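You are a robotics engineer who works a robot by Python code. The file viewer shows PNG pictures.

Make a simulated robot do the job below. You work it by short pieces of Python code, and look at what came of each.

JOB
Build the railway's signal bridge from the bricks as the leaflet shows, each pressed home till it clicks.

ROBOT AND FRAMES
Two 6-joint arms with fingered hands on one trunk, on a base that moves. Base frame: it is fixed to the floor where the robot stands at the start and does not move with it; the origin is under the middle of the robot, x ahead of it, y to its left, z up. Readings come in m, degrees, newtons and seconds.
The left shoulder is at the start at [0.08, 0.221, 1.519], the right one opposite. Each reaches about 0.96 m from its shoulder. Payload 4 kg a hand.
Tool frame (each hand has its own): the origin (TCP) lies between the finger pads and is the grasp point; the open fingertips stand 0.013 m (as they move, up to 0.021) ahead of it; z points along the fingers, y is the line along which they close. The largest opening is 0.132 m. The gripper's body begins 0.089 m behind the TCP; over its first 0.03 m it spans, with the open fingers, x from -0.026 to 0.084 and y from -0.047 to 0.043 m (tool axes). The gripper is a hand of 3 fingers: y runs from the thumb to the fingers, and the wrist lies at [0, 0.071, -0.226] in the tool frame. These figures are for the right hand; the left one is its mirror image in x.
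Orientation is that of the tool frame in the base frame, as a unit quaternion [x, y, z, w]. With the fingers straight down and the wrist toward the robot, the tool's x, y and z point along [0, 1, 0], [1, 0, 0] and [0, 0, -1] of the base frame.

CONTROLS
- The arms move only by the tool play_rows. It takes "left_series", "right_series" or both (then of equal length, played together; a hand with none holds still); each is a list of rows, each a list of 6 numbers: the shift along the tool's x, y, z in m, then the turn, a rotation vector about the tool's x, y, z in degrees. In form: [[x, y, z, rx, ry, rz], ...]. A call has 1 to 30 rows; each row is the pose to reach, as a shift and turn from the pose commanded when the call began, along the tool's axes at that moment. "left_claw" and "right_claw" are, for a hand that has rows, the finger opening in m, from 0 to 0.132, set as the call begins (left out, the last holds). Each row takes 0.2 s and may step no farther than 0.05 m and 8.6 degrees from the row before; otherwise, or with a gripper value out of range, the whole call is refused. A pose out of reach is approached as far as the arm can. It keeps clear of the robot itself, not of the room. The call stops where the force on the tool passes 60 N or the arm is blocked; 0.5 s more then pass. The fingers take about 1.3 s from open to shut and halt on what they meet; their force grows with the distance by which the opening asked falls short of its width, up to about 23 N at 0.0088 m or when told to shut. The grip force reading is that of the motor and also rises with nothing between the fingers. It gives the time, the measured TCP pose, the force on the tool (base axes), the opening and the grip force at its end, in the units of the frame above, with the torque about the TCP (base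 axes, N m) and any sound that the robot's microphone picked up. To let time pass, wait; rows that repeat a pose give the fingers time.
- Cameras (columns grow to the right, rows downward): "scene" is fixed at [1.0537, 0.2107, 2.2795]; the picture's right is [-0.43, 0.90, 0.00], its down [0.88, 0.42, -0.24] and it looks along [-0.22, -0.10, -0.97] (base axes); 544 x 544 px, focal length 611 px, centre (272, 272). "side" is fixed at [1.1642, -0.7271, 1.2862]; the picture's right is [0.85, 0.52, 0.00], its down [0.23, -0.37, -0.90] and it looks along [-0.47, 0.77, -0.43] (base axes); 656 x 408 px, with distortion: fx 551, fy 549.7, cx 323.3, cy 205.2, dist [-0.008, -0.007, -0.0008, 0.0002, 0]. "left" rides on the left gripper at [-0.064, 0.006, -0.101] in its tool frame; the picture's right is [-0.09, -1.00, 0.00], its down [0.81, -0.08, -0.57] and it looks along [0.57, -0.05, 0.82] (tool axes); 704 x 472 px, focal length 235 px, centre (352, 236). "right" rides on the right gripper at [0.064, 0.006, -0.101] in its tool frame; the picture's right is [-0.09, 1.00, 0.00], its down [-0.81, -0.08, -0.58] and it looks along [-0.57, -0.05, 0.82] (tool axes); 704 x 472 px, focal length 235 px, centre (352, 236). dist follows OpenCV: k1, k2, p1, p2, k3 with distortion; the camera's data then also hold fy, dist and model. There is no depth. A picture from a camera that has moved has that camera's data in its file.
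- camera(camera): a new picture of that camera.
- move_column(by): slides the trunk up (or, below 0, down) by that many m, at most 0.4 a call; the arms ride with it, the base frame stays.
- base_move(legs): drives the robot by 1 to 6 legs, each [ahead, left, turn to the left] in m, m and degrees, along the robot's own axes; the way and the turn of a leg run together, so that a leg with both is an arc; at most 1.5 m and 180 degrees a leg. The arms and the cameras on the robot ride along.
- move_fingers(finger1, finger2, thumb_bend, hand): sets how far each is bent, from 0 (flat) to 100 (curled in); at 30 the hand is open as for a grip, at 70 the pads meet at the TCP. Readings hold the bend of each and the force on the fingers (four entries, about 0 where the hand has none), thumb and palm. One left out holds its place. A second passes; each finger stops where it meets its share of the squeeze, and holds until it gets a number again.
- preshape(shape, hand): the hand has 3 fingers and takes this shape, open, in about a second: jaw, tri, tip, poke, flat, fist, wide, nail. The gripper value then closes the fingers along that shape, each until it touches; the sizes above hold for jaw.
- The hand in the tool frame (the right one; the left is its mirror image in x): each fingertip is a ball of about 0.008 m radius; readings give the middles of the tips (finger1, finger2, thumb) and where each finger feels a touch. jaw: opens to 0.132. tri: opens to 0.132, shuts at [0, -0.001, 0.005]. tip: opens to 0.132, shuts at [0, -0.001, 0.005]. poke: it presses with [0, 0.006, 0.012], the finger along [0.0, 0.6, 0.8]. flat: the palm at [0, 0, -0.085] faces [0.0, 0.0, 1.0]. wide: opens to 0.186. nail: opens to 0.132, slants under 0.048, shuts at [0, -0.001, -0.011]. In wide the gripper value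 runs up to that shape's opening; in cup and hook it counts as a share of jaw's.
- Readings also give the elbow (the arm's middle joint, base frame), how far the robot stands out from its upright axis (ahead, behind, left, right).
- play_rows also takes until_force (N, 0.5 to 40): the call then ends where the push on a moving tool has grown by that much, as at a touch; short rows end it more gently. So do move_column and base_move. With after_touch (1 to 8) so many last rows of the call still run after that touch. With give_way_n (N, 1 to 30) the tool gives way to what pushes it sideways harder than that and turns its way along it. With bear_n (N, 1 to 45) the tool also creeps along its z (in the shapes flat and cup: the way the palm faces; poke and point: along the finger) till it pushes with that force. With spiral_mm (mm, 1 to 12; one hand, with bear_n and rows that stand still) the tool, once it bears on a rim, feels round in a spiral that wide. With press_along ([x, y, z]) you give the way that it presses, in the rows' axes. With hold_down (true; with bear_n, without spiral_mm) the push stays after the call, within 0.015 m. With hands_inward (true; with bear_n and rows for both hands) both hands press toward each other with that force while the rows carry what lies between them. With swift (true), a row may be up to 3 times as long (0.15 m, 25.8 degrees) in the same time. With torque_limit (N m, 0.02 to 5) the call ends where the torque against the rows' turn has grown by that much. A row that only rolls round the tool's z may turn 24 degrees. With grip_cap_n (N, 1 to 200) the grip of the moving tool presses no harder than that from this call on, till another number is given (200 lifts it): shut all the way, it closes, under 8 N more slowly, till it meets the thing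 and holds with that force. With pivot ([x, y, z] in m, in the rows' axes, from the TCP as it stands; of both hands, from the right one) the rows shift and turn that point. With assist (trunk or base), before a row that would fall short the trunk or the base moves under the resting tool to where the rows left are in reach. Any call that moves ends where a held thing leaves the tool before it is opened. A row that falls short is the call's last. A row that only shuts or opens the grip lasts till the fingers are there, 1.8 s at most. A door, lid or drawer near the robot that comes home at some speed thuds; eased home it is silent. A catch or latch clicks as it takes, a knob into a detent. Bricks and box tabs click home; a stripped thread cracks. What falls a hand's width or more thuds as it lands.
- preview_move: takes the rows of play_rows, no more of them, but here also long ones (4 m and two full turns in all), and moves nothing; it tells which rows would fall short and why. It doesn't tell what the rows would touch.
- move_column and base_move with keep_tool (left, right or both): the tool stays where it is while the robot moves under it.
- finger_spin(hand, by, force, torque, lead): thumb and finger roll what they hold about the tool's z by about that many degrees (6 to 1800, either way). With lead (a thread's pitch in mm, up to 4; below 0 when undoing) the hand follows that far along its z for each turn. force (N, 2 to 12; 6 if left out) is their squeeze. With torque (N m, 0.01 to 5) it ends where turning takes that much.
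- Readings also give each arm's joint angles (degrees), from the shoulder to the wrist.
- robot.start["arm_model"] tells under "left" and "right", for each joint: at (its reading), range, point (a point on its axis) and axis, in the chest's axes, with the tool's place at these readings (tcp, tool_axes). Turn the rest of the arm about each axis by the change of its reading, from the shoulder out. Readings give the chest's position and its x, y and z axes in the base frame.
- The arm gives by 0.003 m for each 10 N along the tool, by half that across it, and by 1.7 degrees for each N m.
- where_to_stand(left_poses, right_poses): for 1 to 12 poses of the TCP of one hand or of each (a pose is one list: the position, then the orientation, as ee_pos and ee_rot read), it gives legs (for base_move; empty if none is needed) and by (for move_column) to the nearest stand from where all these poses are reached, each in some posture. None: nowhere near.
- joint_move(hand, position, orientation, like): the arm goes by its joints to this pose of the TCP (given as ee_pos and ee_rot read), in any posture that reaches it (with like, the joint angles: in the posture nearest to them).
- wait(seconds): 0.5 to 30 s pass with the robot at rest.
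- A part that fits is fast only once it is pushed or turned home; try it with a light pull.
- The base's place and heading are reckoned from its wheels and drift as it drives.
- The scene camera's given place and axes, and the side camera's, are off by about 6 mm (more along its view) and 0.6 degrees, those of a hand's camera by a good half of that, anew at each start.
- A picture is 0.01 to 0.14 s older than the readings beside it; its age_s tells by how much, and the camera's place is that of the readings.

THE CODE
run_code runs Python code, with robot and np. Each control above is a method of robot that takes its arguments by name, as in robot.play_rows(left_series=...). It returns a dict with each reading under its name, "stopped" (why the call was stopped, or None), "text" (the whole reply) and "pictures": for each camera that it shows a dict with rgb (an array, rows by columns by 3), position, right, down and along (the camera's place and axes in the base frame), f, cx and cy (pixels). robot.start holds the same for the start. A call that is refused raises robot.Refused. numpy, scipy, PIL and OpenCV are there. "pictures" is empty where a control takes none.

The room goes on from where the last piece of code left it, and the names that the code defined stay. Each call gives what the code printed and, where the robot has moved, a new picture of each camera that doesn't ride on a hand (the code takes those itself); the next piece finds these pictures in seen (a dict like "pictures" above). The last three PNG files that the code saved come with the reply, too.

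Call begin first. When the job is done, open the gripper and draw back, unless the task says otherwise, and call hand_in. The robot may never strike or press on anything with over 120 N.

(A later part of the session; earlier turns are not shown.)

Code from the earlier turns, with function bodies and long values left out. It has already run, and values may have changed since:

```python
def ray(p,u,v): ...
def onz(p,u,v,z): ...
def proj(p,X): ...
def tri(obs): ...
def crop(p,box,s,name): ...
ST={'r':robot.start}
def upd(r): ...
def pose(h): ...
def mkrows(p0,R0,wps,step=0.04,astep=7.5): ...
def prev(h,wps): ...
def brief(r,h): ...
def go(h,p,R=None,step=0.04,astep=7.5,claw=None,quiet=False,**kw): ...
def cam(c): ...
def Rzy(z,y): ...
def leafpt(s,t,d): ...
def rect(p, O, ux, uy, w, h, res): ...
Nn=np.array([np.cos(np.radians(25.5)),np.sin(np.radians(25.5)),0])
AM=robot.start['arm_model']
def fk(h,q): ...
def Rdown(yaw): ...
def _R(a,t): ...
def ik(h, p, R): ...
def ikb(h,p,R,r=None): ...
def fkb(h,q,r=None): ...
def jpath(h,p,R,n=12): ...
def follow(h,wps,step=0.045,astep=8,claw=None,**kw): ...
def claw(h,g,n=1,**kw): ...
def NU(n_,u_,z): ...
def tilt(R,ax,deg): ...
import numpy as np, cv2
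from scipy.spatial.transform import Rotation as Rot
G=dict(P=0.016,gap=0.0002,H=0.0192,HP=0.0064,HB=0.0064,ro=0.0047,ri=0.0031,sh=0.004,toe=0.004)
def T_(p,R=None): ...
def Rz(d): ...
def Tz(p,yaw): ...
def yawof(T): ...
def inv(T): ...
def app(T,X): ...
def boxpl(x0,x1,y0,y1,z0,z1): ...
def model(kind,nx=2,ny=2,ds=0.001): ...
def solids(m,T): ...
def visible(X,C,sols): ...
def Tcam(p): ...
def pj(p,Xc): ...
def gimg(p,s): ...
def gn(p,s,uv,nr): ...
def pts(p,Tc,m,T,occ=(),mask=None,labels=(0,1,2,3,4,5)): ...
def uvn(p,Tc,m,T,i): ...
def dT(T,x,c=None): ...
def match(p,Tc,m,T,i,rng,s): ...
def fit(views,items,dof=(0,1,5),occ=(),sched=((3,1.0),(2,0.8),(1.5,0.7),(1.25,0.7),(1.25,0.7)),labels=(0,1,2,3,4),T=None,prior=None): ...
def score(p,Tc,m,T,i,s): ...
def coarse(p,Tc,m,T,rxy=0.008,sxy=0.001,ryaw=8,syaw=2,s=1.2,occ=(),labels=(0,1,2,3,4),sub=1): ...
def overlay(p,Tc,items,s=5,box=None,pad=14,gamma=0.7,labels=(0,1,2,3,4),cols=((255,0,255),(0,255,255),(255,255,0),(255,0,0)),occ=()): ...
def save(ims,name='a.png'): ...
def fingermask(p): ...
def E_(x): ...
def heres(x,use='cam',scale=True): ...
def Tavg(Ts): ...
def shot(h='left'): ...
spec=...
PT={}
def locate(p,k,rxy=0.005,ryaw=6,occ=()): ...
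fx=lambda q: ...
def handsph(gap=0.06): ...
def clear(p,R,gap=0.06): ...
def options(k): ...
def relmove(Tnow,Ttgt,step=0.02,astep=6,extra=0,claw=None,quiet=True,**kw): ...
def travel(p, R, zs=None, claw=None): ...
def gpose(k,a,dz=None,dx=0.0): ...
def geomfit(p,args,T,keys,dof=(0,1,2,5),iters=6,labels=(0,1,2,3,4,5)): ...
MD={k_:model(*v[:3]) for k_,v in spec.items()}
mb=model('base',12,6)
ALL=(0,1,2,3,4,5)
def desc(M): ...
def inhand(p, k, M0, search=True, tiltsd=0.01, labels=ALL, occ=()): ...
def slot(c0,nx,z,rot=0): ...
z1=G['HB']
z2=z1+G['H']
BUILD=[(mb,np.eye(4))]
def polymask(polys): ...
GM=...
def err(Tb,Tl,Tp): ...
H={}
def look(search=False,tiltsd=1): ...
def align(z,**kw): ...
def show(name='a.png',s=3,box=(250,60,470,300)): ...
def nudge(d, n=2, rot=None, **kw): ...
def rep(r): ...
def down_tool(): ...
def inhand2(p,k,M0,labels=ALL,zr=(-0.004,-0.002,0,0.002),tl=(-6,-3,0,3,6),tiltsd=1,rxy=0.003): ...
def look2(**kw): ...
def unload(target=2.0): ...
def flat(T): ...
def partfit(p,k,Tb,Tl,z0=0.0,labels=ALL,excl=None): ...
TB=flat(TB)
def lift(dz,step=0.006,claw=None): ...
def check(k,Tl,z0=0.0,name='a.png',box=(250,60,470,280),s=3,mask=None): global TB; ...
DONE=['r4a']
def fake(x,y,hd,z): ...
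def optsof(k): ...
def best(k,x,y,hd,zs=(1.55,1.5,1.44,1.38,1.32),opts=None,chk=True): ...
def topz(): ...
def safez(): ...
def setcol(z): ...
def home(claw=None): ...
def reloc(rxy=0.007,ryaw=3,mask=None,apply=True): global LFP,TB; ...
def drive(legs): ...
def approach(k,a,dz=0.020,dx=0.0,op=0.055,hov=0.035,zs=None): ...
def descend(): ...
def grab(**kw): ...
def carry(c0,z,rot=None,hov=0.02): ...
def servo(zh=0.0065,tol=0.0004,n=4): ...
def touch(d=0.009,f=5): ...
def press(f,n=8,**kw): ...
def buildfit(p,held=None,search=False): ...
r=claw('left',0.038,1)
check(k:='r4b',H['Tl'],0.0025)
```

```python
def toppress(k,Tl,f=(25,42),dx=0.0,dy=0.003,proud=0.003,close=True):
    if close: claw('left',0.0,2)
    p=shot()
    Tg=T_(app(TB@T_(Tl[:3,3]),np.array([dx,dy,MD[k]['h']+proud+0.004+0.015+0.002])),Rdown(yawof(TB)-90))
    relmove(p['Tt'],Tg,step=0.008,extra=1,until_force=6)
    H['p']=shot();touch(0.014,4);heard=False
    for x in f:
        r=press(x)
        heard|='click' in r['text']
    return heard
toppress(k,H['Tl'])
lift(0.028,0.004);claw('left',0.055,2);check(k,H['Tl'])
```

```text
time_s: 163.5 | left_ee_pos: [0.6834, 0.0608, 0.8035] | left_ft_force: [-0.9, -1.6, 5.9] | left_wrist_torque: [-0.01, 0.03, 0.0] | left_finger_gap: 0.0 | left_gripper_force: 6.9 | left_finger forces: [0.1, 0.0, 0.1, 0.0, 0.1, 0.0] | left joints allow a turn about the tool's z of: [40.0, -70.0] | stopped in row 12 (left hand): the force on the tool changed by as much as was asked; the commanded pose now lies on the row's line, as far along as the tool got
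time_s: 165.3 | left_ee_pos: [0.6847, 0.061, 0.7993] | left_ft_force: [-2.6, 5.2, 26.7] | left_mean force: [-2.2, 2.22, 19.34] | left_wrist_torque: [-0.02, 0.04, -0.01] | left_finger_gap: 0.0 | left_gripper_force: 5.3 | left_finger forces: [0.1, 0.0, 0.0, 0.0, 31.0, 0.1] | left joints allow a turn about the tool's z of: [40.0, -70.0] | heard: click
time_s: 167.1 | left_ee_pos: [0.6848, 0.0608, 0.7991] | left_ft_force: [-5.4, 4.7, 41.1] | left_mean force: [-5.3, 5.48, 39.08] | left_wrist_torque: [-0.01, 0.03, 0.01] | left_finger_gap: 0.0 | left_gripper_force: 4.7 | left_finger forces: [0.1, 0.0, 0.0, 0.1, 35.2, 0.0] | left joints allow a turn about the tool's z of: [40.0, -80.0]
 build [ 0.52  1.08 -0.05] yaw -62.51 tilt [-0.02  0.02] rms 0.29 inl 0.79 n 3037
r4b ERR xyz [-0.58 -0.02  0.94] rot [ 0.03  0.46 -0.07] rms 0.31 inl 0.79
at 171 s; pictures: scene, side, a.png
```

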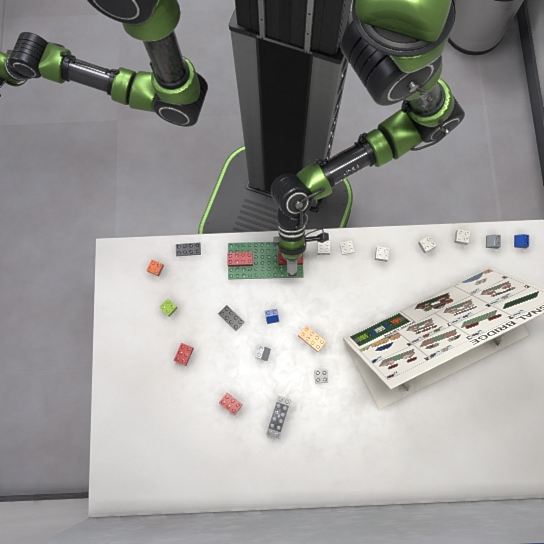

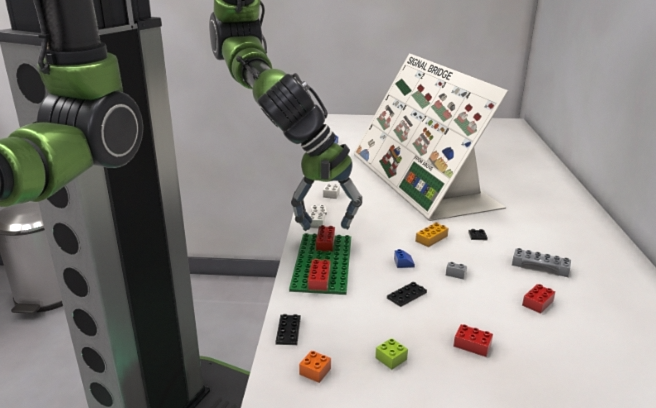

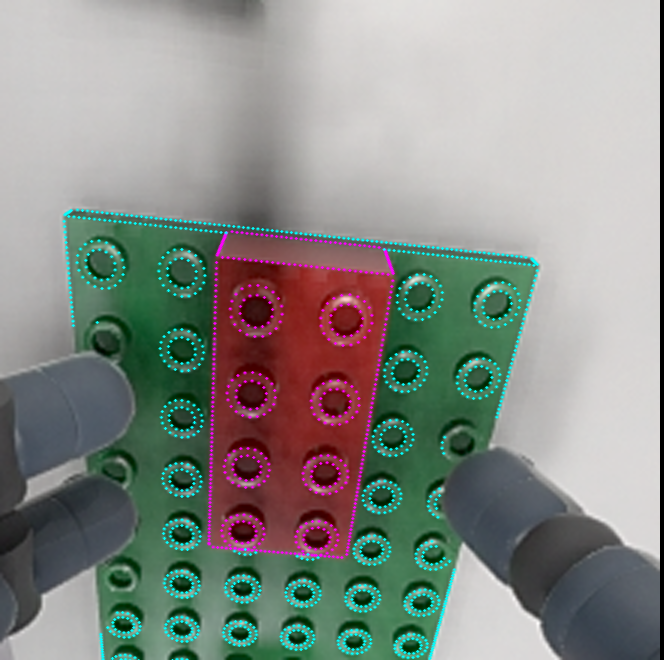

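```python
BUILD.append((MD['r4b'],H['Tl']));DONE.append('r4b')
approach('greyA',90,dz=0.016,dx=-0.002,hov=0.03)
p=H['p'];G['toe']=0.00403
T,o,e,m=geomfit(p,('slope',2,2),PT['greyA'],['toe','H']);print(T[:3,3],o,e)
save([overlay(p,p['T'],[(m,T)],s=6,pad=10),overlay(p,p['T'],[(m,T)],s=6,pad=10,labels=(4,),box=None)])
```

```text
t=173.0 stop=None pos=[0.9319 0.0997 0.8078] F=[-0.3, 0.1, 0.1] gap=0.054 gf=0.0 J=[-11.5, -1.1, 0.0, 92.4, -11.8, -52.7, -161.2] {}
greyA moved [-0.   0.5  0.8] -0.1 rms 0.27 inl 0.75
[0.9291 0.104  0.7613] {'toe': np.float64(6.66), 'H': np.float64(18.71)} 0.1707706466981162
at 173 s; pictures: scene, side, a.png
```

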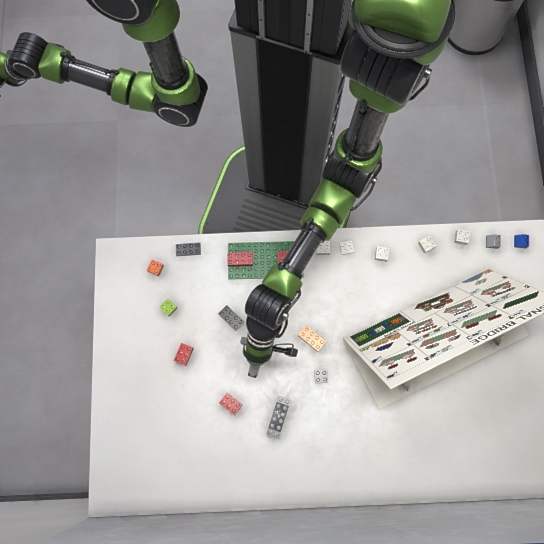

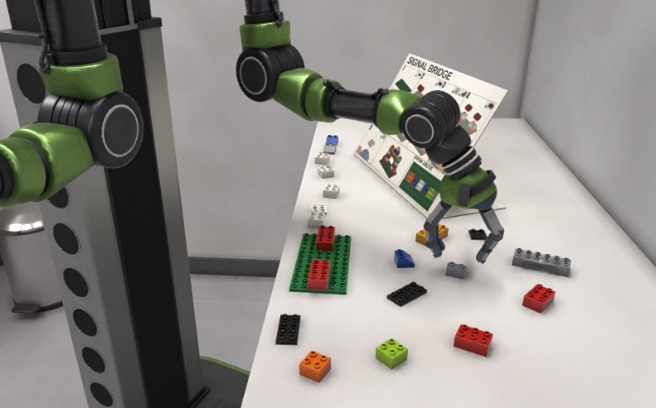

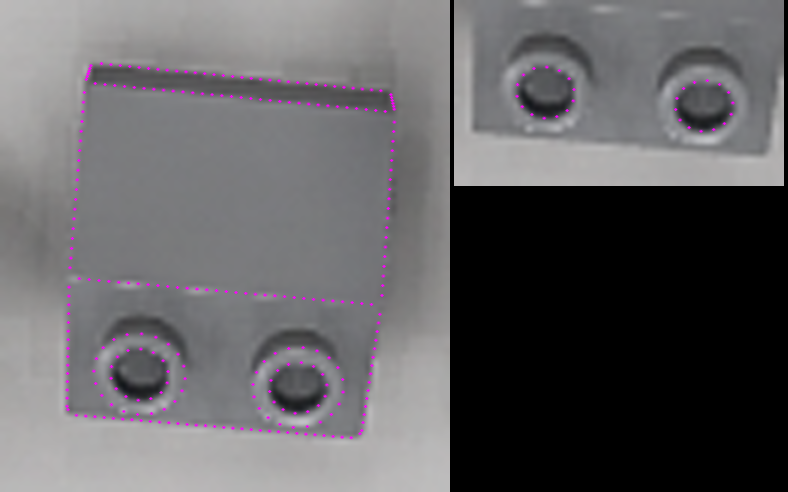

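```python
G['toe']=0.0066
for k_ in spec:
    if spec[k_][0]=='slope':MD[k_]=model('slope',2,2)
PT['greyA']=T_([0,0,-0.0005])@T;H['dz']=0.018;H['im']=[]
descend()
H['Tb']=TB;r=touch(0.008,3);print(r.get('left_touch'),r['left_fingertips'])
p=shot();H['M']=inhand(p,'greyA',T_([0,0,-0.003])@H['M'],tiltsd=0.003);H['p']=p;print(p['Tt'][:3,3])
```

```text
inhand xyz [-0.29 -0.58 16.48] rot [-0.07  0.05 -0.32] rms 0.25 inl 0.82
time_s: 176.0 | left_ee_pos: [0.9271, 0.1028, 0.7739] | left_ft_force: [0.2, 0.2, 0.3] | left_wrist_torque: [-0.02, -0.04, -0.03] | left_finger_gap: 0.0547 | left_gripper_force: 0.0 | left_finger forces: [0.0, 0.1, 0.1, 0.0, 0.1, 0.1] | left joints allow a turn about the tool's z of: [0.0, -140.0] | stopped in row 4 (left hand): the force on the tool changed by as much as was asked; the commanded pose now lies on the row's line, as far along as the tool got
None [[-0.0122, 0.0353, 0.0054], [0.0117, 0.0356, 0.006], [-0.0001, -0.0363, 0.004]]
inhand xyz [-0.55 -0.67 15.38] rot [-0.06  0.05 -0.42] rms 0.27 inl 0.81
[0.9278 0.1037 0.7753]
at 176 s; pictures: scene, side, a.png
```

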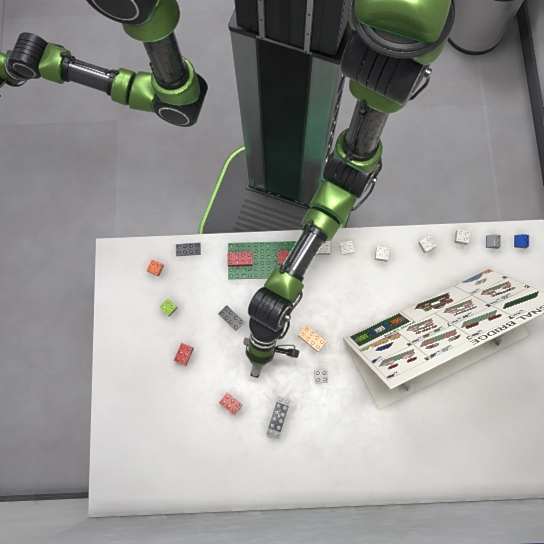

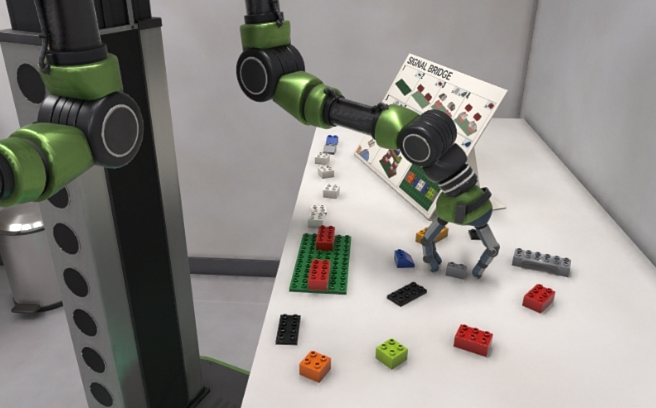

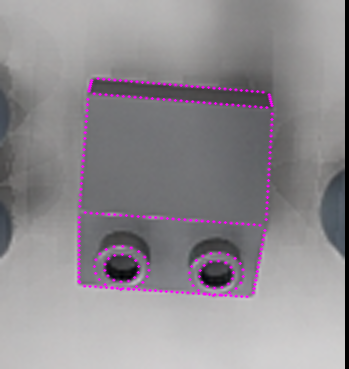

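```python
def toolmove(d,n=2,**kw):
    return upd(robot.play_rows(left_series=[[float(x*(i+1)/n) for x in d]+[0,0,0] for i in range(n)],**kw))
toolmove([0.0013,-0.0003,-0.0007])
p=shot();H['M']=inhand(p,'greyA',H['M'],tiltsd=0.003);H['p']=p
grab()
```

```text
inhand xyz [-2.82  0.25 16.16] rot [-0.04  0.06 -0.24] rms 0.27 inl 0.82
gap 0.0285 [10.1, 11.8, 0.0, 0.0, 22.0, 0.0] [0.0, 0.4, 0.0] [[-0.0121, 0.0162, 0.0049], [0.0111, 0.0162, 0.0052], [-0.0004, -0.0146, 0.0029]]
inhand xyz [-2.69  0.57 15.27] rot [ 2.21  0.95 -1.39] rms 0.27 inl 0.79
at 181 s; pictures: scene, side, a.png
```

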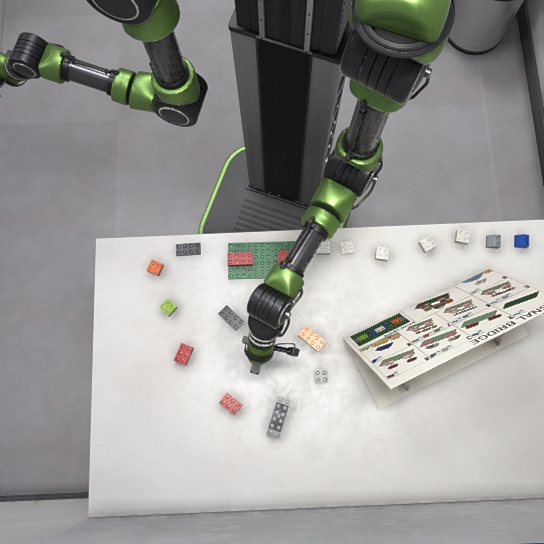

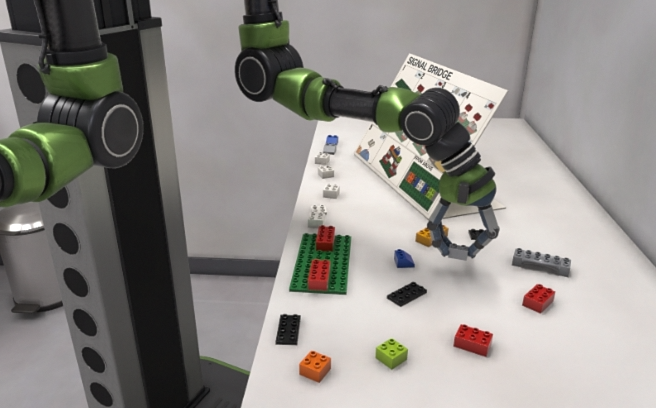

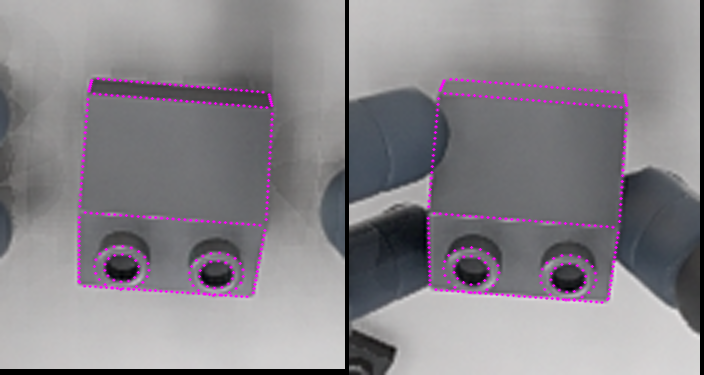

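```python
carry(0,z2);servo();show(s=4,box=(270,110,450,290))
```

```text
t=183.2 stop=None pos=[0.6791 0.0709 0.8211] F=[0.6, 1.0, 0.5] gap=0.0285 gf=22.4 J=[-36.6, -34.3, 0.0, 120.9, -33.7, -68.2, -116.0] {}
inhand xyz [-2.98  0.74 15.3 ] rot [ 1.64 -1.41 -1.26] rms 0.30 inl 0.77
 build [-0.19 -0.92  0.7 ] yaw -62.53 tilt [0.08 0.08] rms 0.29 inl 0.76 n 2898
  ERR xyz [-0.06 -0.6  21.11] rot [ 0.71 -2.39  0.01]
inhand xyz [-3.03  0.5  15.3 ] rot [ 2.28 -1.46 -1.6 ] rms 0.30 inl 0.79
 build [0.69 0.04 0.46] yaw -62.52 tilt [-0.    0.01] rms 0.31 inl 0.78 n 2952
  ERR xyz [-0.71  0.88  6.38] rot [-0.77  0.07  0.41]
inhand xyz [-3.01  0.47 15.13] rot [ 2.33 -1.03 -1.73] rms 0.28 inl 0.80
 build [0.17 0.71 0.28] yaw -62.58 tilt [0.02 0.07] rms 0.30 inl 0.79 n 2940
  ERR xyz [-0.03  0.06  6.13] rot [-0.44  0.46  0.53]
inhand xyz [-2.99  0.51 15.23] rot [ 2.23 -1.34 -1.62] rms 0.29 inl 0.79
 build [-0.02  1.53  1.09] yaw -62.60 tilt [-0.08  0.02] rms 0.30 inl 0.78 n 2953
  ERR xyz [0.36 0.53 6.4 ] rot [-0.26  0.17 -0.09]
inhand xyz [-3.02  0.51 15.25] rot [ 2.23 -1.41 -1.64] rms 0.28 inl 0.80
 build [1.21 0.59 0.91] yaw -62.53 tilt [-0.07  0.08] rms 0.30 inl 0.78 n 2937
  ERR xyz [ 0.28 -0.13  7.35] rot [-0.19  0.07 -0.08]
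at 187 s; pictures: scene, side, a.png
```

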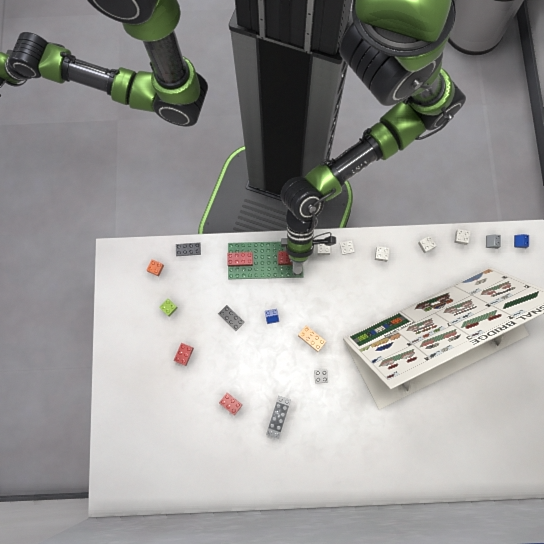

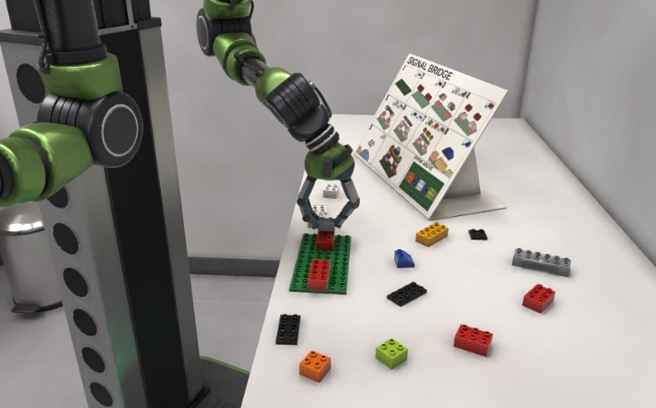

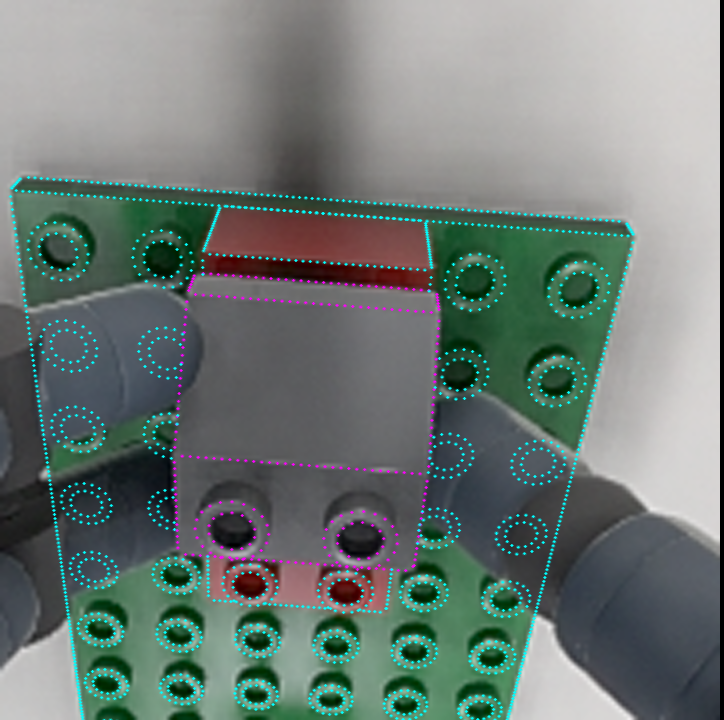

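```python
touch(0.010);look()
for f in (14,24):
    r=press(f,6);look2(zr=(-0.001,0),tl=(-2,0,2))
    if 'click' in r['text']:break
```

```text
time_s: 190.0 | left_ee_pos: [0.6784, 0.0722, 0.8025] | left_ft_force: [0.0, 0.6, 1.2] | left_wrist_torque: [0.04, -0.01, 0.0] | left_finger_gap: 0.0284 | left_gripper_force: 23.4 | left_finger forces: [10.6, 11.6, 0.1, 0.1, 22.0, 0.0] | left joints allow a turn about the tool's z of: [30.0, -80.0] | stopped in row 11 (left hand): the force on the tool changed by as much as was asked; the commanded pose now lies on the row's line, as far along as the tool got
inhand xyz [-2.85 -0.07 15.31] rot [-0.14 -1.45 -1.21] rms 0.30 inl 0.80
 build [1.53 0.11 0.24] yaw -62.69 tilt [-0.03  0.05] rms 0.31 inl 0.77 n 2952
  ERR xyz [ 0.34 -0.08  3.34] rot [ 2.1  -0.08 -0.34]
time_s: 191.3 | left_ee_pos: [0.677, 0.0725, 0.799] | left_ft_force: [-1.3, -0.3, 13.1] | left_mean force: [-0.88, -0.16, 8.95] | left_wrist_torque: [0.06, -0.01, -0.02] | left_finger_gap: 0.0282 | left_gripper_force: 22.8 | left_finger forces: [11.6, 12.4, 0.0, 0.0, 22.2, 0.0] | left joints allow a turn about the tool's z of: [30.0, -80.0]
inhand xyz [-2.92  0.04 14.61] rot [ 0.65 -2.24 -1.47] rms 0.32 inl 0.78
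 build [ 0.1  -0.32 -0.43] yaw -62.72 tilt [-0.03  0.04] rms 0.31 inl 0.77 n 2950
  ERR xyz [ 0.32 -0.11  0.72] rot [ 1.19 -0.77 -0.07]
time_s: 192.7 | left_ee_pos: [0.6796, 0.0726, 0.7984] | left_ft_force: [-0.3, 3.2, 24.5] | left_mean force: [-1.09, 1.34, 20.09] | left_wrist_torque: [0.04, 0.07, -0.02] | left_finger_gap: 0.0308 | left_gripper_force: 23.8 | left_finger forces: [12.8, 14.0, 0.0, 0.0, 27.6, 0.0] | left joints allow a turn about the tool's z of: [30.0, -80.0] | heard: click
inhand xyz [-3.15  1.24 13.19] rot [ 1.15 -2.46 -0.89] rms 0.29 inl 0.82
 build [ 1.41 -0.31  0.62] yaw -62.75 tilt [-0.09  0.05] rms 0.31 inl 0.79 n 2950
  ERR xyz [0.4  0.18 0.35] rot [ 0.54 -0.91 -0.68]
at 193 s; pictures: scene, side
```

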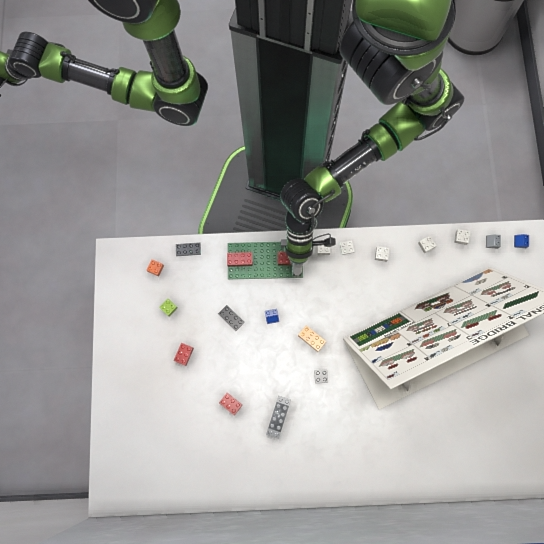

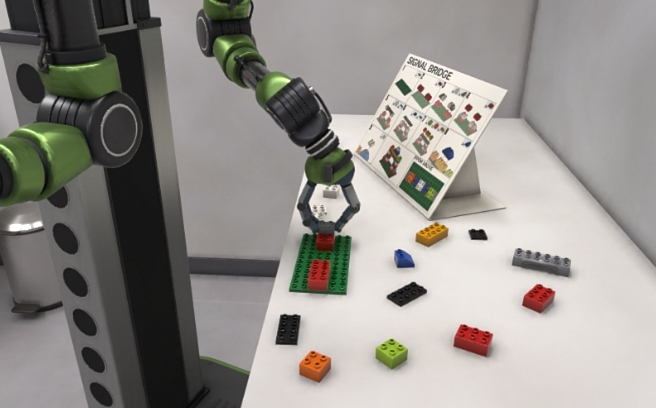

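```python
def release(name='b.png',z0=0.0,add=True,up=0.028):
    unload(1.5)
    r=claw('left',0.042,1)
    if 'heard' in r['text']:rep(r)
    lift(up,0.006);claw('left',0.055,1)
    check(H['k'],H['Tl'],z0,name=name,box=(270,90,450,270))
    if add: BUILD.append((MD[H['k']],H['Tl']));DONE.append(H['k'])
release()
options('w1');options('w2')
approach('w1',180,dx=0.0)
```

```text
unloaded [-0.38  0.39  1.23]
 build [-0.04 -0.05  0.99] yaw -62.72 tilt [-0.02  0.  ] rms 0.30 inl 0.77 n 3362
greyA ERR xyz [ 0.42 -0.03  0.89] rot [ 0.3   0.06 -0.25] rms 0.30 inl 0.81
w1 a90 yaw 116 m=[33 28 21  9 -2] clr 0.183 | a270 yaw -64 m=[ 16   6  -3 -13 -24] clr 0.202 | a0 yaw 26 m=[  7  -4 -15 -26 -38] clr 0.163 | a180 yaw -154 m=[27 22 18  7 -5] clr 0.175
w2 a90 yaw 108 m=[ 11   1  -9 -20 -30] clr 0.109 | a270 yaw -72 m=[34 29 22 10 -2] clr 0.121 | a0 yaw 18 m=[  9  -2 -12 -23 -34] clr 0.094 | a180 yaw -162 m=[32 28 21  9 -2] clr 0.106
t=202.5 stop=None pos=[0.6177 0.123  0.814 ] F=[-0.2, 0.1, -0.1] gap=0.0546 gf=0.1 J=[-31.6, -47.2, 0.0, 123.9, -37.6, -55.6, -112.5] {}
w1 moved [2.  1.7 0.6] -0.9 rms 0.24 inl 0.88
at 202 s; pictures: scene, side, b.png, a.png
```

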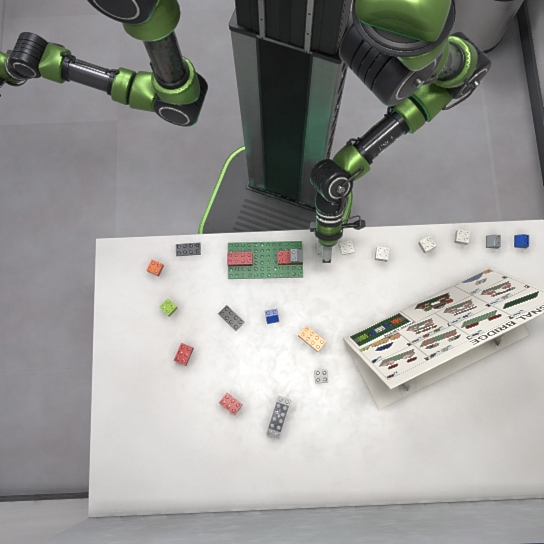

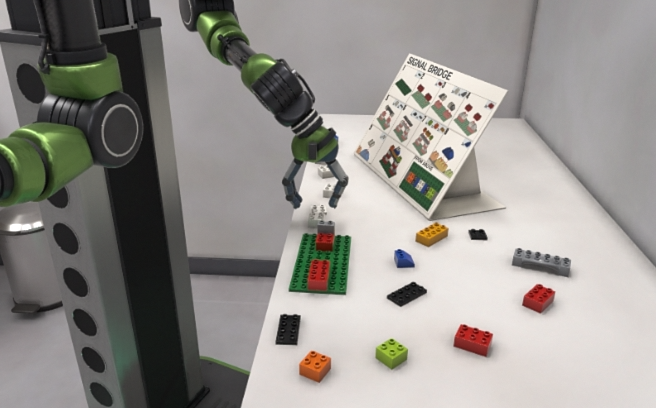

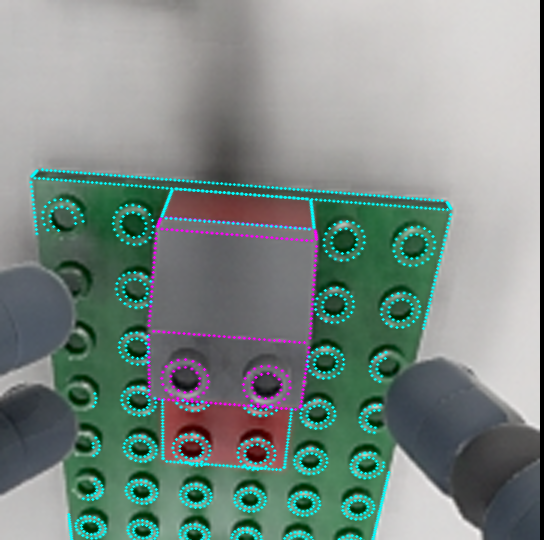

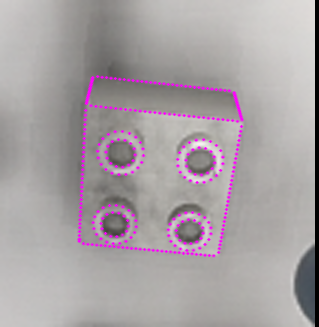

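```python
def gpose(k,a,dz=0.019,dx=0.0):
    R=Rdown(yawof(PT[k])+a);return T_(PT[k][:3,3]+[0,0,dz]+R[:,0]*dx,R)
def carry(c0,z,rot=None,hov=0.02,side=0):
    k=H['k'];rot=(270-H['a']) if rot is None else rot
    H['Tl']=slot(c0,MD[k]['nx'],z,rot);H['side']=side
    if side:hov=max(hov,0.03)
    Tt=TB@T_([side*0.002,0,hov])@H['Tl']@inv(H['M'])
    travel(Tt[:3,3],Tt[:3,:3],zs=max(safez()+0.005,Tt[2,3]))
    look(True)
def align(z,x=0,**kw):
    p=H['p'];Tt=H['Tb']@T_([x,0,z])@H['Tl']@inv(H['M'])
    return relmove(p['Tt'],Tt,step=0.006,astep=3,extra=1,**kw)
def look(search=False,tiltsd=0.02):
    import io,contextlib
    p=shot();k=H['k'];b=io.StringIO()
    with contextlib.redirect_stdout(b):
        H['M']=inhand(p,k,H['M'],True,tiltsd)
        p['mask']=H.get('mask',GM)
        H['Tb']=buildfit(p,(MD[k],p['Tt']@H['M']),search);del p['mask']
    L=b.getvalue().split('\n')
    H['p']=p;H['E']=inv(H['Tb']@T_(H['Tl'][:3,3]))@p['Tt']@H['M']@T_([0,0,0],H['Tl'][:3,:3].T)
    print('E',np.round(H['E'][:3,3]*1000,2),np.round(np.degrees(Rot.from_matrix(H['E'][:3,:3]).as_rotvec()),1),'|',L[0][7:].replace('rms ','').replace('inl ',''),'| build inl',L[1].split('inl')[1],'F',ST['r']['left_ft_force']);return H['E']
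def servo(zh=0.0065,tol=0.0004,n=5):
    sd_=H.get('side',0)
    align(zh+0.002,sd_*0.002,until_force=5);look()
    for i in range(n):
        E=H['E'];e=E[:3,3]-[sd_*0.00025,0,0];a=np.degrees(Rot.from_matrix(E[:3,:3]).as_rotvec())
        if np.abs(e[:2]).max()<tol and abs(a[2])<0.5 and np.abs(a[:2]).max()<1.2:break
        nudge([-0.7*e[0],-0.7*e[1],0.7*(zh-e[2])],n=3,rot=-0.6*a*(np.abs(a)>[0.8,0.8,0.3]));look()
def seat(fs=(14,24,32)):
    touch(0.010);look()
    for f in fs:
        r=press(f,6);look()
        if 'click' in r['text']:return True
    return False
H['dx']=0.0015;H['dz']=0.0195
descend();grab();carry(2,z2,side=1);servo();show('b.png',s=4,box=(270,110,450,290))
```

```text
inhand xyz [-0.29  0.23 19.72] rot [-0.39  0.08  0.21] rms 0.28 inl 0.82
gap 0.0282 [11.9, 10.6, 0.0, 0.0, 22.4, 0.0] [0.7, 0.1, 0.3] [[-0.0109, 0.0143, 0.0056], [0.0115, 0.0158, 0.0052], [-0.0006, -0.0162, 0.0017]]
inhand xyz [-0.53  0.01 17.8 ] rot [ 1.54 -0.14  1.77] rms 0.26 inl 0.86
t=209.5 stop=None pos=[0.6928 0.044  0.834 ] F=[0.1, 0.1, -0.1] gap=0.0289 gf=23.3 J=[-42.7, -30.6, 0.0, 121.1, -35.7, -75.2, -109.7] {}
E [ 2.65  1.01 31.45] [ 0.1 -0.5  0.4] | xyz [-0.62 -0.11 17.58] rot [1.64 0.22 1.43] 0.26 0.84 | build inl  0.73 n 2842 F [0.1, 0.1, -0.1]
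E [ 1.71 -0.23  9.33] [ 0.1 -0.3  0. ] | xyz [-0.9  -0.15 17.17] rot [1.74 0.5  1.33] 0.28 0.78 | build inl  0.78 n 2982 F [1.0, -0.2, -0.4]
E [0.93 0.08 7.43] [ 0.1 -0.1  0. ] | xyz [-1.01 -0.14 17.1 ] rot [1.72 0.33 1.36] 0.28 0.80 | build inl  0.77 n 2990 F [0.8, 0.3, -0.2]
E [-0.16  0.16  5.7 ] [ 0.1 -0.3 -0.1] | xyz [-0.79 -0.12 17.29] rot [1.69 0.53 1.46] 0.28 0.79 | build inl  0.78 n 2996 F [0.3, -0.6, 0.8]
E [-0.58 -0.17  5.73] [-0.1 -0.2 -0. ] | xyz [-0.85 -0.07 17.26] rot [1.51 0.43 1.38] 0.28 0.78 | build inl  0.78 n 2995 F [-1.1, 0.7, -0.4]
E [-0.   -0.67  6.45] [-0.3 -0.   0. ] | xyz [-1.1  -0.14 17.03] rot [1.29 0.27 1.33] 0.28 0.78 | build inl  0.78 n 2994 F [0.2, 0.0, 0.7]
E [ 1.2  -0.29  6.27] [-0.3 -0.4 -0.1] | xyz [-0.81 -0.12 17.27] rot [1.24 0.6  1.46] 0.28 0.77 | build inl  0.78 n 2997 F [-0.2, 0.2, -0.8]
at 215 s; pictures: scene, side, a.png, b.png
```

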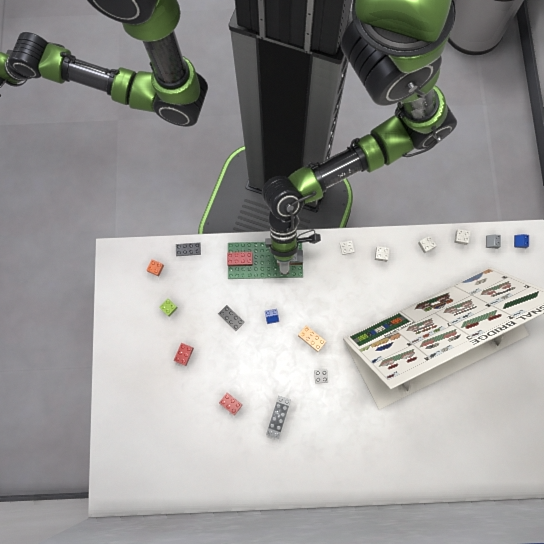

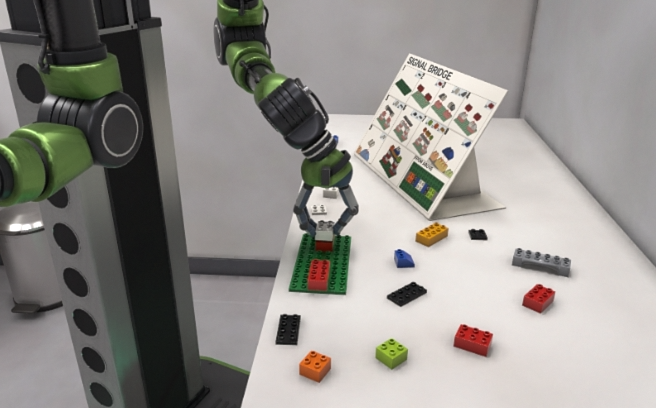

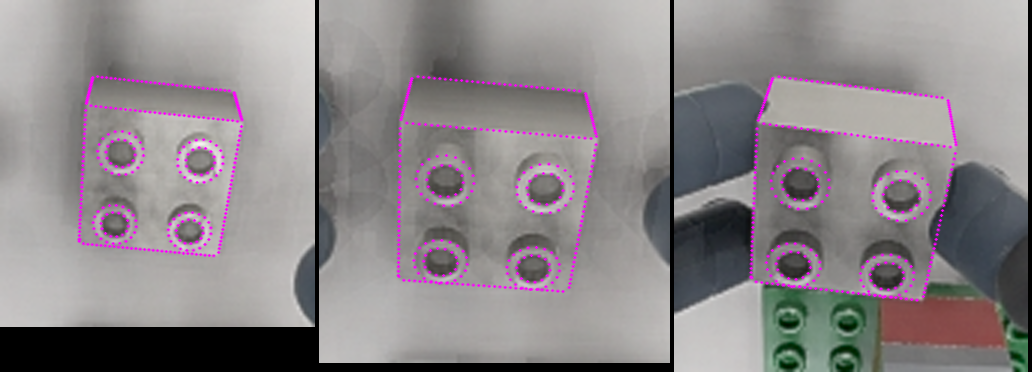

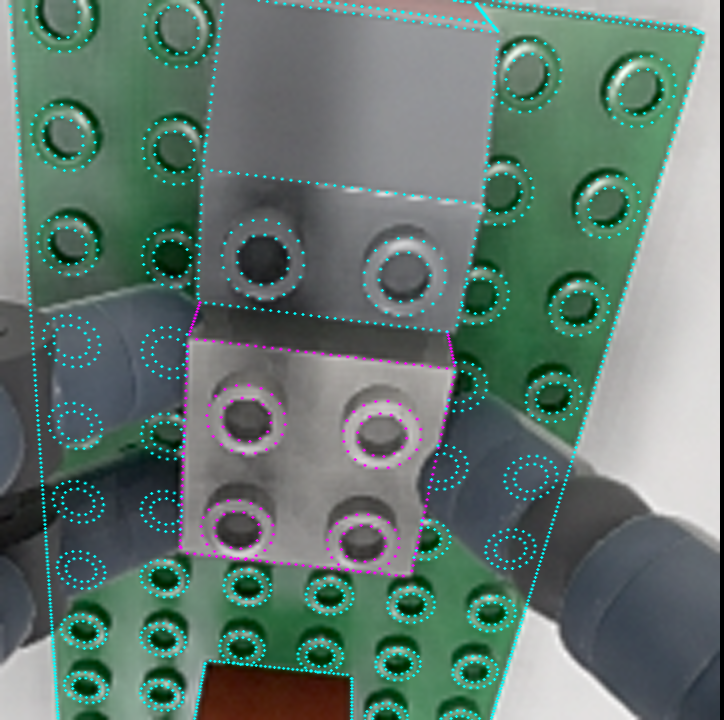

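```python
def trim(x0=0.0,zh=0.006,tol=0.00045,n=5):
    for i in range(n):
        E=H['E'];e=E[:3,3]-[x0,0,0];a=np.degrees(Rot.from_matrix(E[:3,:3]).as_rotvec())
        if np.abs(e[:2]).max()<tol and abs(a[2])<0.5 and np.abs(a[:2]).max()<1.2:return True
        nudge([-0.55*e[0],-0.55*e[1],0.5*(zh-e[2])],n=3,rot=-0.6*a*(np.abs(a)>[0.8,0.8,0.3]));look()
    return False
print(trim(0.0));print(seat())
```

```text
E [0.71 0.02 7.61] [-0.4 -0.1 -0.1] | xyz [-1.06 -0.1  17.08] rot [1.18 0.33 1.42] 0.28 0.78 | build inl  0.77 n 2987 F [-0.1, 0.2, 0.3]
E [-0.3   0.27  5.85] [-0.2 -0.3 -0.1] | xyz [-0.82 -0.17 17.27] rot [1.35 0.57 1.43] 0.28 0.76 | build inl  0.78 n 2991 F [0.6, -0.4, -1.2]
True
time_s: 218.8 | left_ee_pos: [0.6912, 0.0451, 0.8054] | left_ft_force: [-1.4, 0.3, 1.3] | left_wrist_torque: [0.02, 0.0, -0.01] | left_finger_gap: 0.029 | left_gripper_force: 22.9 | left_finger forces: [11.6, 11.5, 0.0, 0.0, 22.9, 0.0] | left joints allow a turn about the tool's z of: [40.0, -60.0] | stopped in row 7 (left hand): the force on the tool changed by as much as was asked; the commanded pose now lies on the row's line, as far along as the tool got
E [-0.95  0.12  4.35] [-0.1 -0.1  0.1] | xyz [-1.01 -0.2  16.96] rot [1.49 0.35 1.32] 0.25 0.78 | build inl  0.79 n 2954 F [-1.4, 0.3, 1.3]
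time_s: 220.2 | left_ee_pos: [0.6923, 0.0441, 0.8023] | left_ft_force: [-1.1, 0.4, 11.0] | left_mean force: [-0.99, -0.18, 8.63] | left_wrist_torque: [0.05, 0.0, 0.02] | left_finger_gap: 0.0289 | left_gripper_force: 22.3 | left_finger forces: [13.1, 12.0, 0.0, 0.0, 23.6, 0.0] | left joints allow a turn about the tool's z of: [40.0, -70.0] | heard: click
E [-0.76 -0.01  1.25] [-0.3  0.2  0. ] | xyz [-0.91 -0.02 16.52] rot [ 1.19 -0.01  1.39] 0.27 0.77 | build inl  0.78 n 3005 F [-1.1, 0.4, 11.0]
True
at 220 s; pictures: scene, side
```

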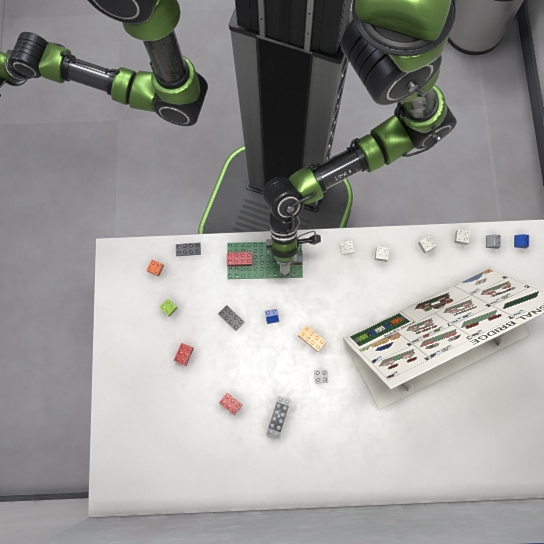

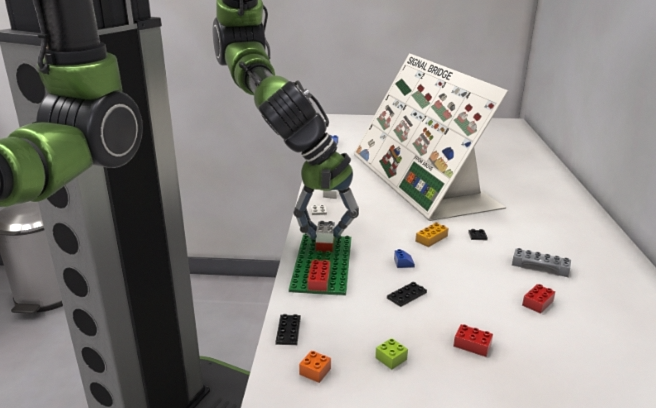

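```python
press(22,5);look()
G['gap']=0.00058
for k_,v in spec.items():
    m=model(*v[:3]);MD[k_].clear();MD[k_].update(m)
m=model('base',12,6);mb.clear();mb.update(m)
release()
options('greyB');options('w2');print(ST['r']['robot x, y, heading'])
x0,y0,h0=ST['r']['robot x, y, heading']
for dh in (0,10,20,30): print(dh,[best(k_,x0,y0,h0+dh) for k_ in ('greyB','blueB','r3b','r3a')])
```

```text
time_s: 221.4 | left_ee_pos: [0.6927, 0.0456, 0.8018] | left_ft_force: [-2.4, 1.9, 21.8] | left_mean force: [-2.26, 0.98, 18.72] | left_wrist_torque: [0.01, 0.06, 0.01] | left_finger_gap: 0.0298 | left_gripper_force: 22.9 | left_finger forces: [14.5, 12.8, 0.0, 0.0, 26.4, 0.0] | left joints allow a turn about the tool's z of: [40.0, -70.0]
E [-0.78 -0.06  1.02] [-0.   0.5 -0. ] | xyz [-1.11  0.37 15.7 ] rot [ 1.35 -0.3   1.42] 0.27 0.77 | build inl  0.79 n 3004 F [-2.4, 1.9, 21.8]
unloaded [-0.24 -0.31  3.54]
 build [ 0.38 -1.03  0.53] yaw -62.82 tilt [-0.02  0.02] rms 0.31 inl 0.76 n 3435
w1 ERR xyz [0.02 0.62 0.91] rot [0.72 0.   0.08] rms 0.22 inl 0.92
greyB a90 yaw 26 m=[ 22  14   5  -4 -12] clr 0.010 | a270 yaw -154 m=[2 2 2 2 2] clr 0.022
w2 a90 yaw 108 m=[ 11   1  -9 -20 -31] clr 0.109 | a270 yaw -72 m=[34 29 22  9 -2] clr 0.121 | a0 yaw 18 m=[  9  -2 -12 -23 -34] clr 0.094 | a180 yaw -162 m=[31 28 21  9 -2] clr 0.106
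[0.4308, -0.1057, 6.3]
0 [(np.float64(2.654910696834449), 270, 1.55), (np.float64(17.517542265123865), 90, 1.5), (np.float64(4.942308429263761), 90, 1.44), (np.float64(37.82548160343816), 90, 1.44)]
10 [(np.float64(18.378197772148567), 270, 1.55), (np.float64(16.544888005232764), 270, 1.55), (np.float64(5.4606415472980245), 90, 1.44), (np.float64(34.76493816668902), 90, 1.38)]
20 [(np.float64(34.825727394970215), 270, 1.55), (np.float64(31.92588996723987), 270, 1.55), (np.float64(4.891305300971254), 90, 1.38), (np.float64(31.2249078605183), 90, 1.32)]
30 [(np.float64(50.31335320564382), 270, 1.55), (np.float64(43.59991134379631), 270, 1.5), (np.float64(5.504093083350568), 90, 1.32), (-99, None, None)]
at 231 s; pictures: scene, side, b.png
```

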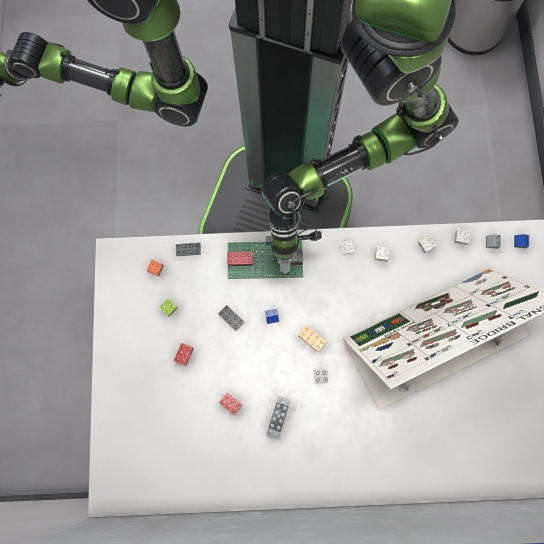

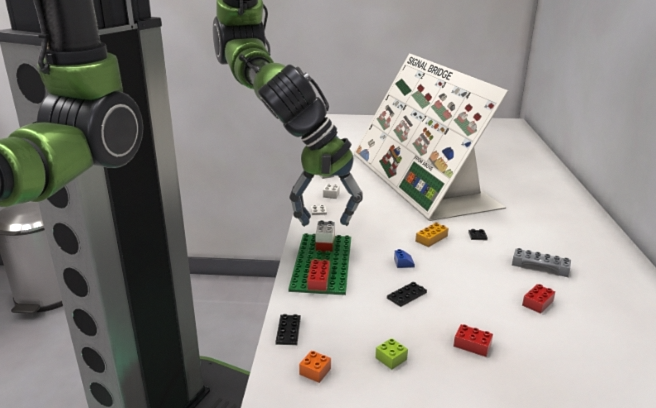

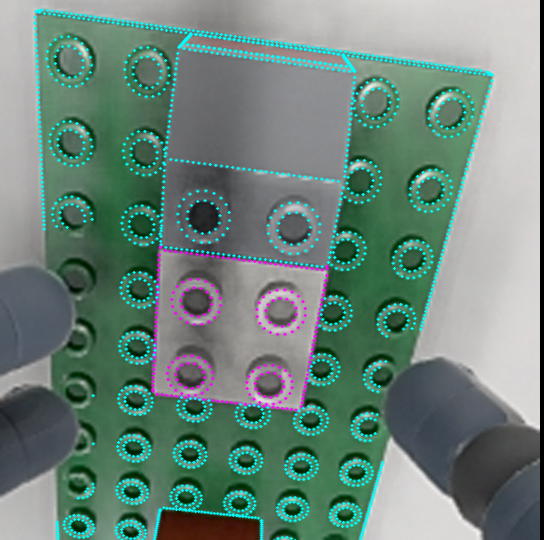

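```python
lift(0.03,0.015);drive([[0,0,20]]);home();p=reloc()
options('greyB')
approach('greyB',270,dz=0.0165,dx=-0.002,op=0.05,hov=0.04)
p=H['p'];crop(p,(0,0,704,472),1.3,'b.png')
```

```text
drive None [0.4288, -0.1062, 26.3] [0.6258, 0.1264, 0.862]
t=234.8 stop=None pos=[0.7028 0.0179 0.8558] F=[-0.2, 0.0, 0.0] gap=0.0545 gf=0.0 J=[-57.8, -16.6, 0.0, 115.1, -34.5, -77.7, -120.0] {}
 build [0.02 0.17 0.08] yaw -62.71 tilt [ 0.01 -0.1 ] rms 0.30 inl 0.81 n 3692
shift [-1.   1.2] 0.11
greyB a90 yaw 26 m=[ 20   8  -2 -11 -19] clr 0.010 | a270 yaw -154 m=[34 34 31 22 12] clr 0.022
Traceback (most recent call last):
  File "code54", line 4, in <module>
    approach('greyB',270,dz=0.0165,dx=-0.002,op=0.05,hov=0.04)
    ~~~~~~~~^^^^^^^^^^^^^^^^^^^^^^^^^^^^^^^^^^^^^^^^^^^^^^^^^^
  File "code40", line 4, in approach
    travel(Tg[:3,3]+[0,0,hov],Tg[:3,:3],zs=zs or max(safez(),pose('left')[0][2]),claw=op)
    ~~~~~~^^^^^^^^^^^^^^^^^^^^^^^^^^^^^^^^^^^^^^^^^^^^^^^^^^^^^^^^^^^^^^^^^^^^^^^^^^^^^^^
  File "code23", line 23, in travel
    assert min(ms)>1,('margin',np.round(ms))
           ^^^^^^^^^
AssertionError: ('margin', array([ 33.,  31.,  27.,  24.,  20.,  17.,  14.,  10.,   7.,   4.,   1.,
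        -2.,  -5.,  -7., -10., -12., -14., -16., -18., -20., -21., -22.,
       -23., -23., -24., -24., -23., -23., -22., -21., -19., -17., -15.,
       -13., -11.,  -9.,  -6.,  -3.,  -1.,   2.,   5.,   8.,  12.,  15.,
        18.,  21.,  25.,  28.]))
at 235 s; pictures: scene, side
```

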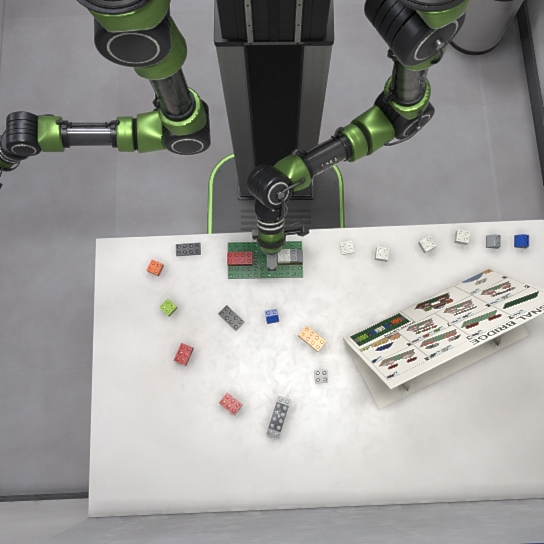

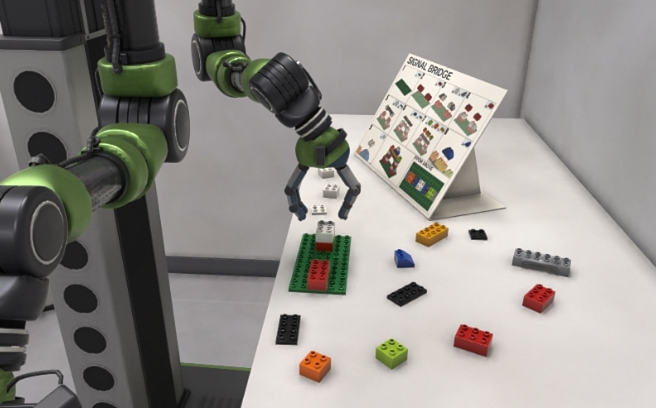

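```python
def relyaw(p,R):
    C=np.array(ST['r']['chest axes']).T;S=C@np.array(AM['left']['point'][1])+ST['r']['chest position'];d=p-S
    return (np.degrees(np.arctan2(R[1,1],R[0,1])-np.arctan2(d[1],d[0]))+180)%360-180,np.degrees(np.arctan2(d[1],d[0]))
def flippath(rel=None,n=36):
    p0,R0=pose('left');ry,az=relyaw(p0,R0)
    rel=-np.sign(ry)*115 if rel is None else rel
    R1=Rdown(az+rel);q0,_=ikb('left',p0,R0);q1,m=ikb('left',p0,R1);assert m>3,m
    w=[fkb('left',q0+(q1-q0)*i/n) for i in range(1,n)]+[(p0,R1)]
    cl=min(clear(*x) for x in w);zmin=min(min((x[0]+x[1]@np.array(c))[2]-r for c,r in handsph()) for x in w)
    print('flip clear %.3f lowest %.3f (start %.3f) far'%(cl,zmin,p0[2]-0.022),max((x[0]@Nn,x[0][2]) for x in w))
    return w,cl,zmin
def flip(rel=None):
    w,cl,zmin=flippath(rel);assert cl>0.03 and zmin>topz()+0.02
    return follow('left',w)
w,cl,zmin=flippath()
p0,R0=pose('left');print(robot.preview_move(left_series=mkrows(p0,R0,w[2::3],1,60))['text'])
```

```text
flip clear 0.211 lowest 0.833 (start 0.834) far (np.float64(0.7301420134326858), np.float64(0.8831751892352239))
left hand would fall short: row 9, 10, 11, 12 (row 9: joint 6 at its end (1 is at the shoulder); short by 0.009 m and 123.0 degrees; another posture of the arm reaches the last pose; with assist the robot looks for a place from which the rows are in reach)
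left fingertips at the last pose, as now bent (base frame): [[0.711, 0.055, 0.851], [0.687, 0.053, 0.852], [0.706, -0.017, 0.854]]
at 235 s; pictures: scene, side
```

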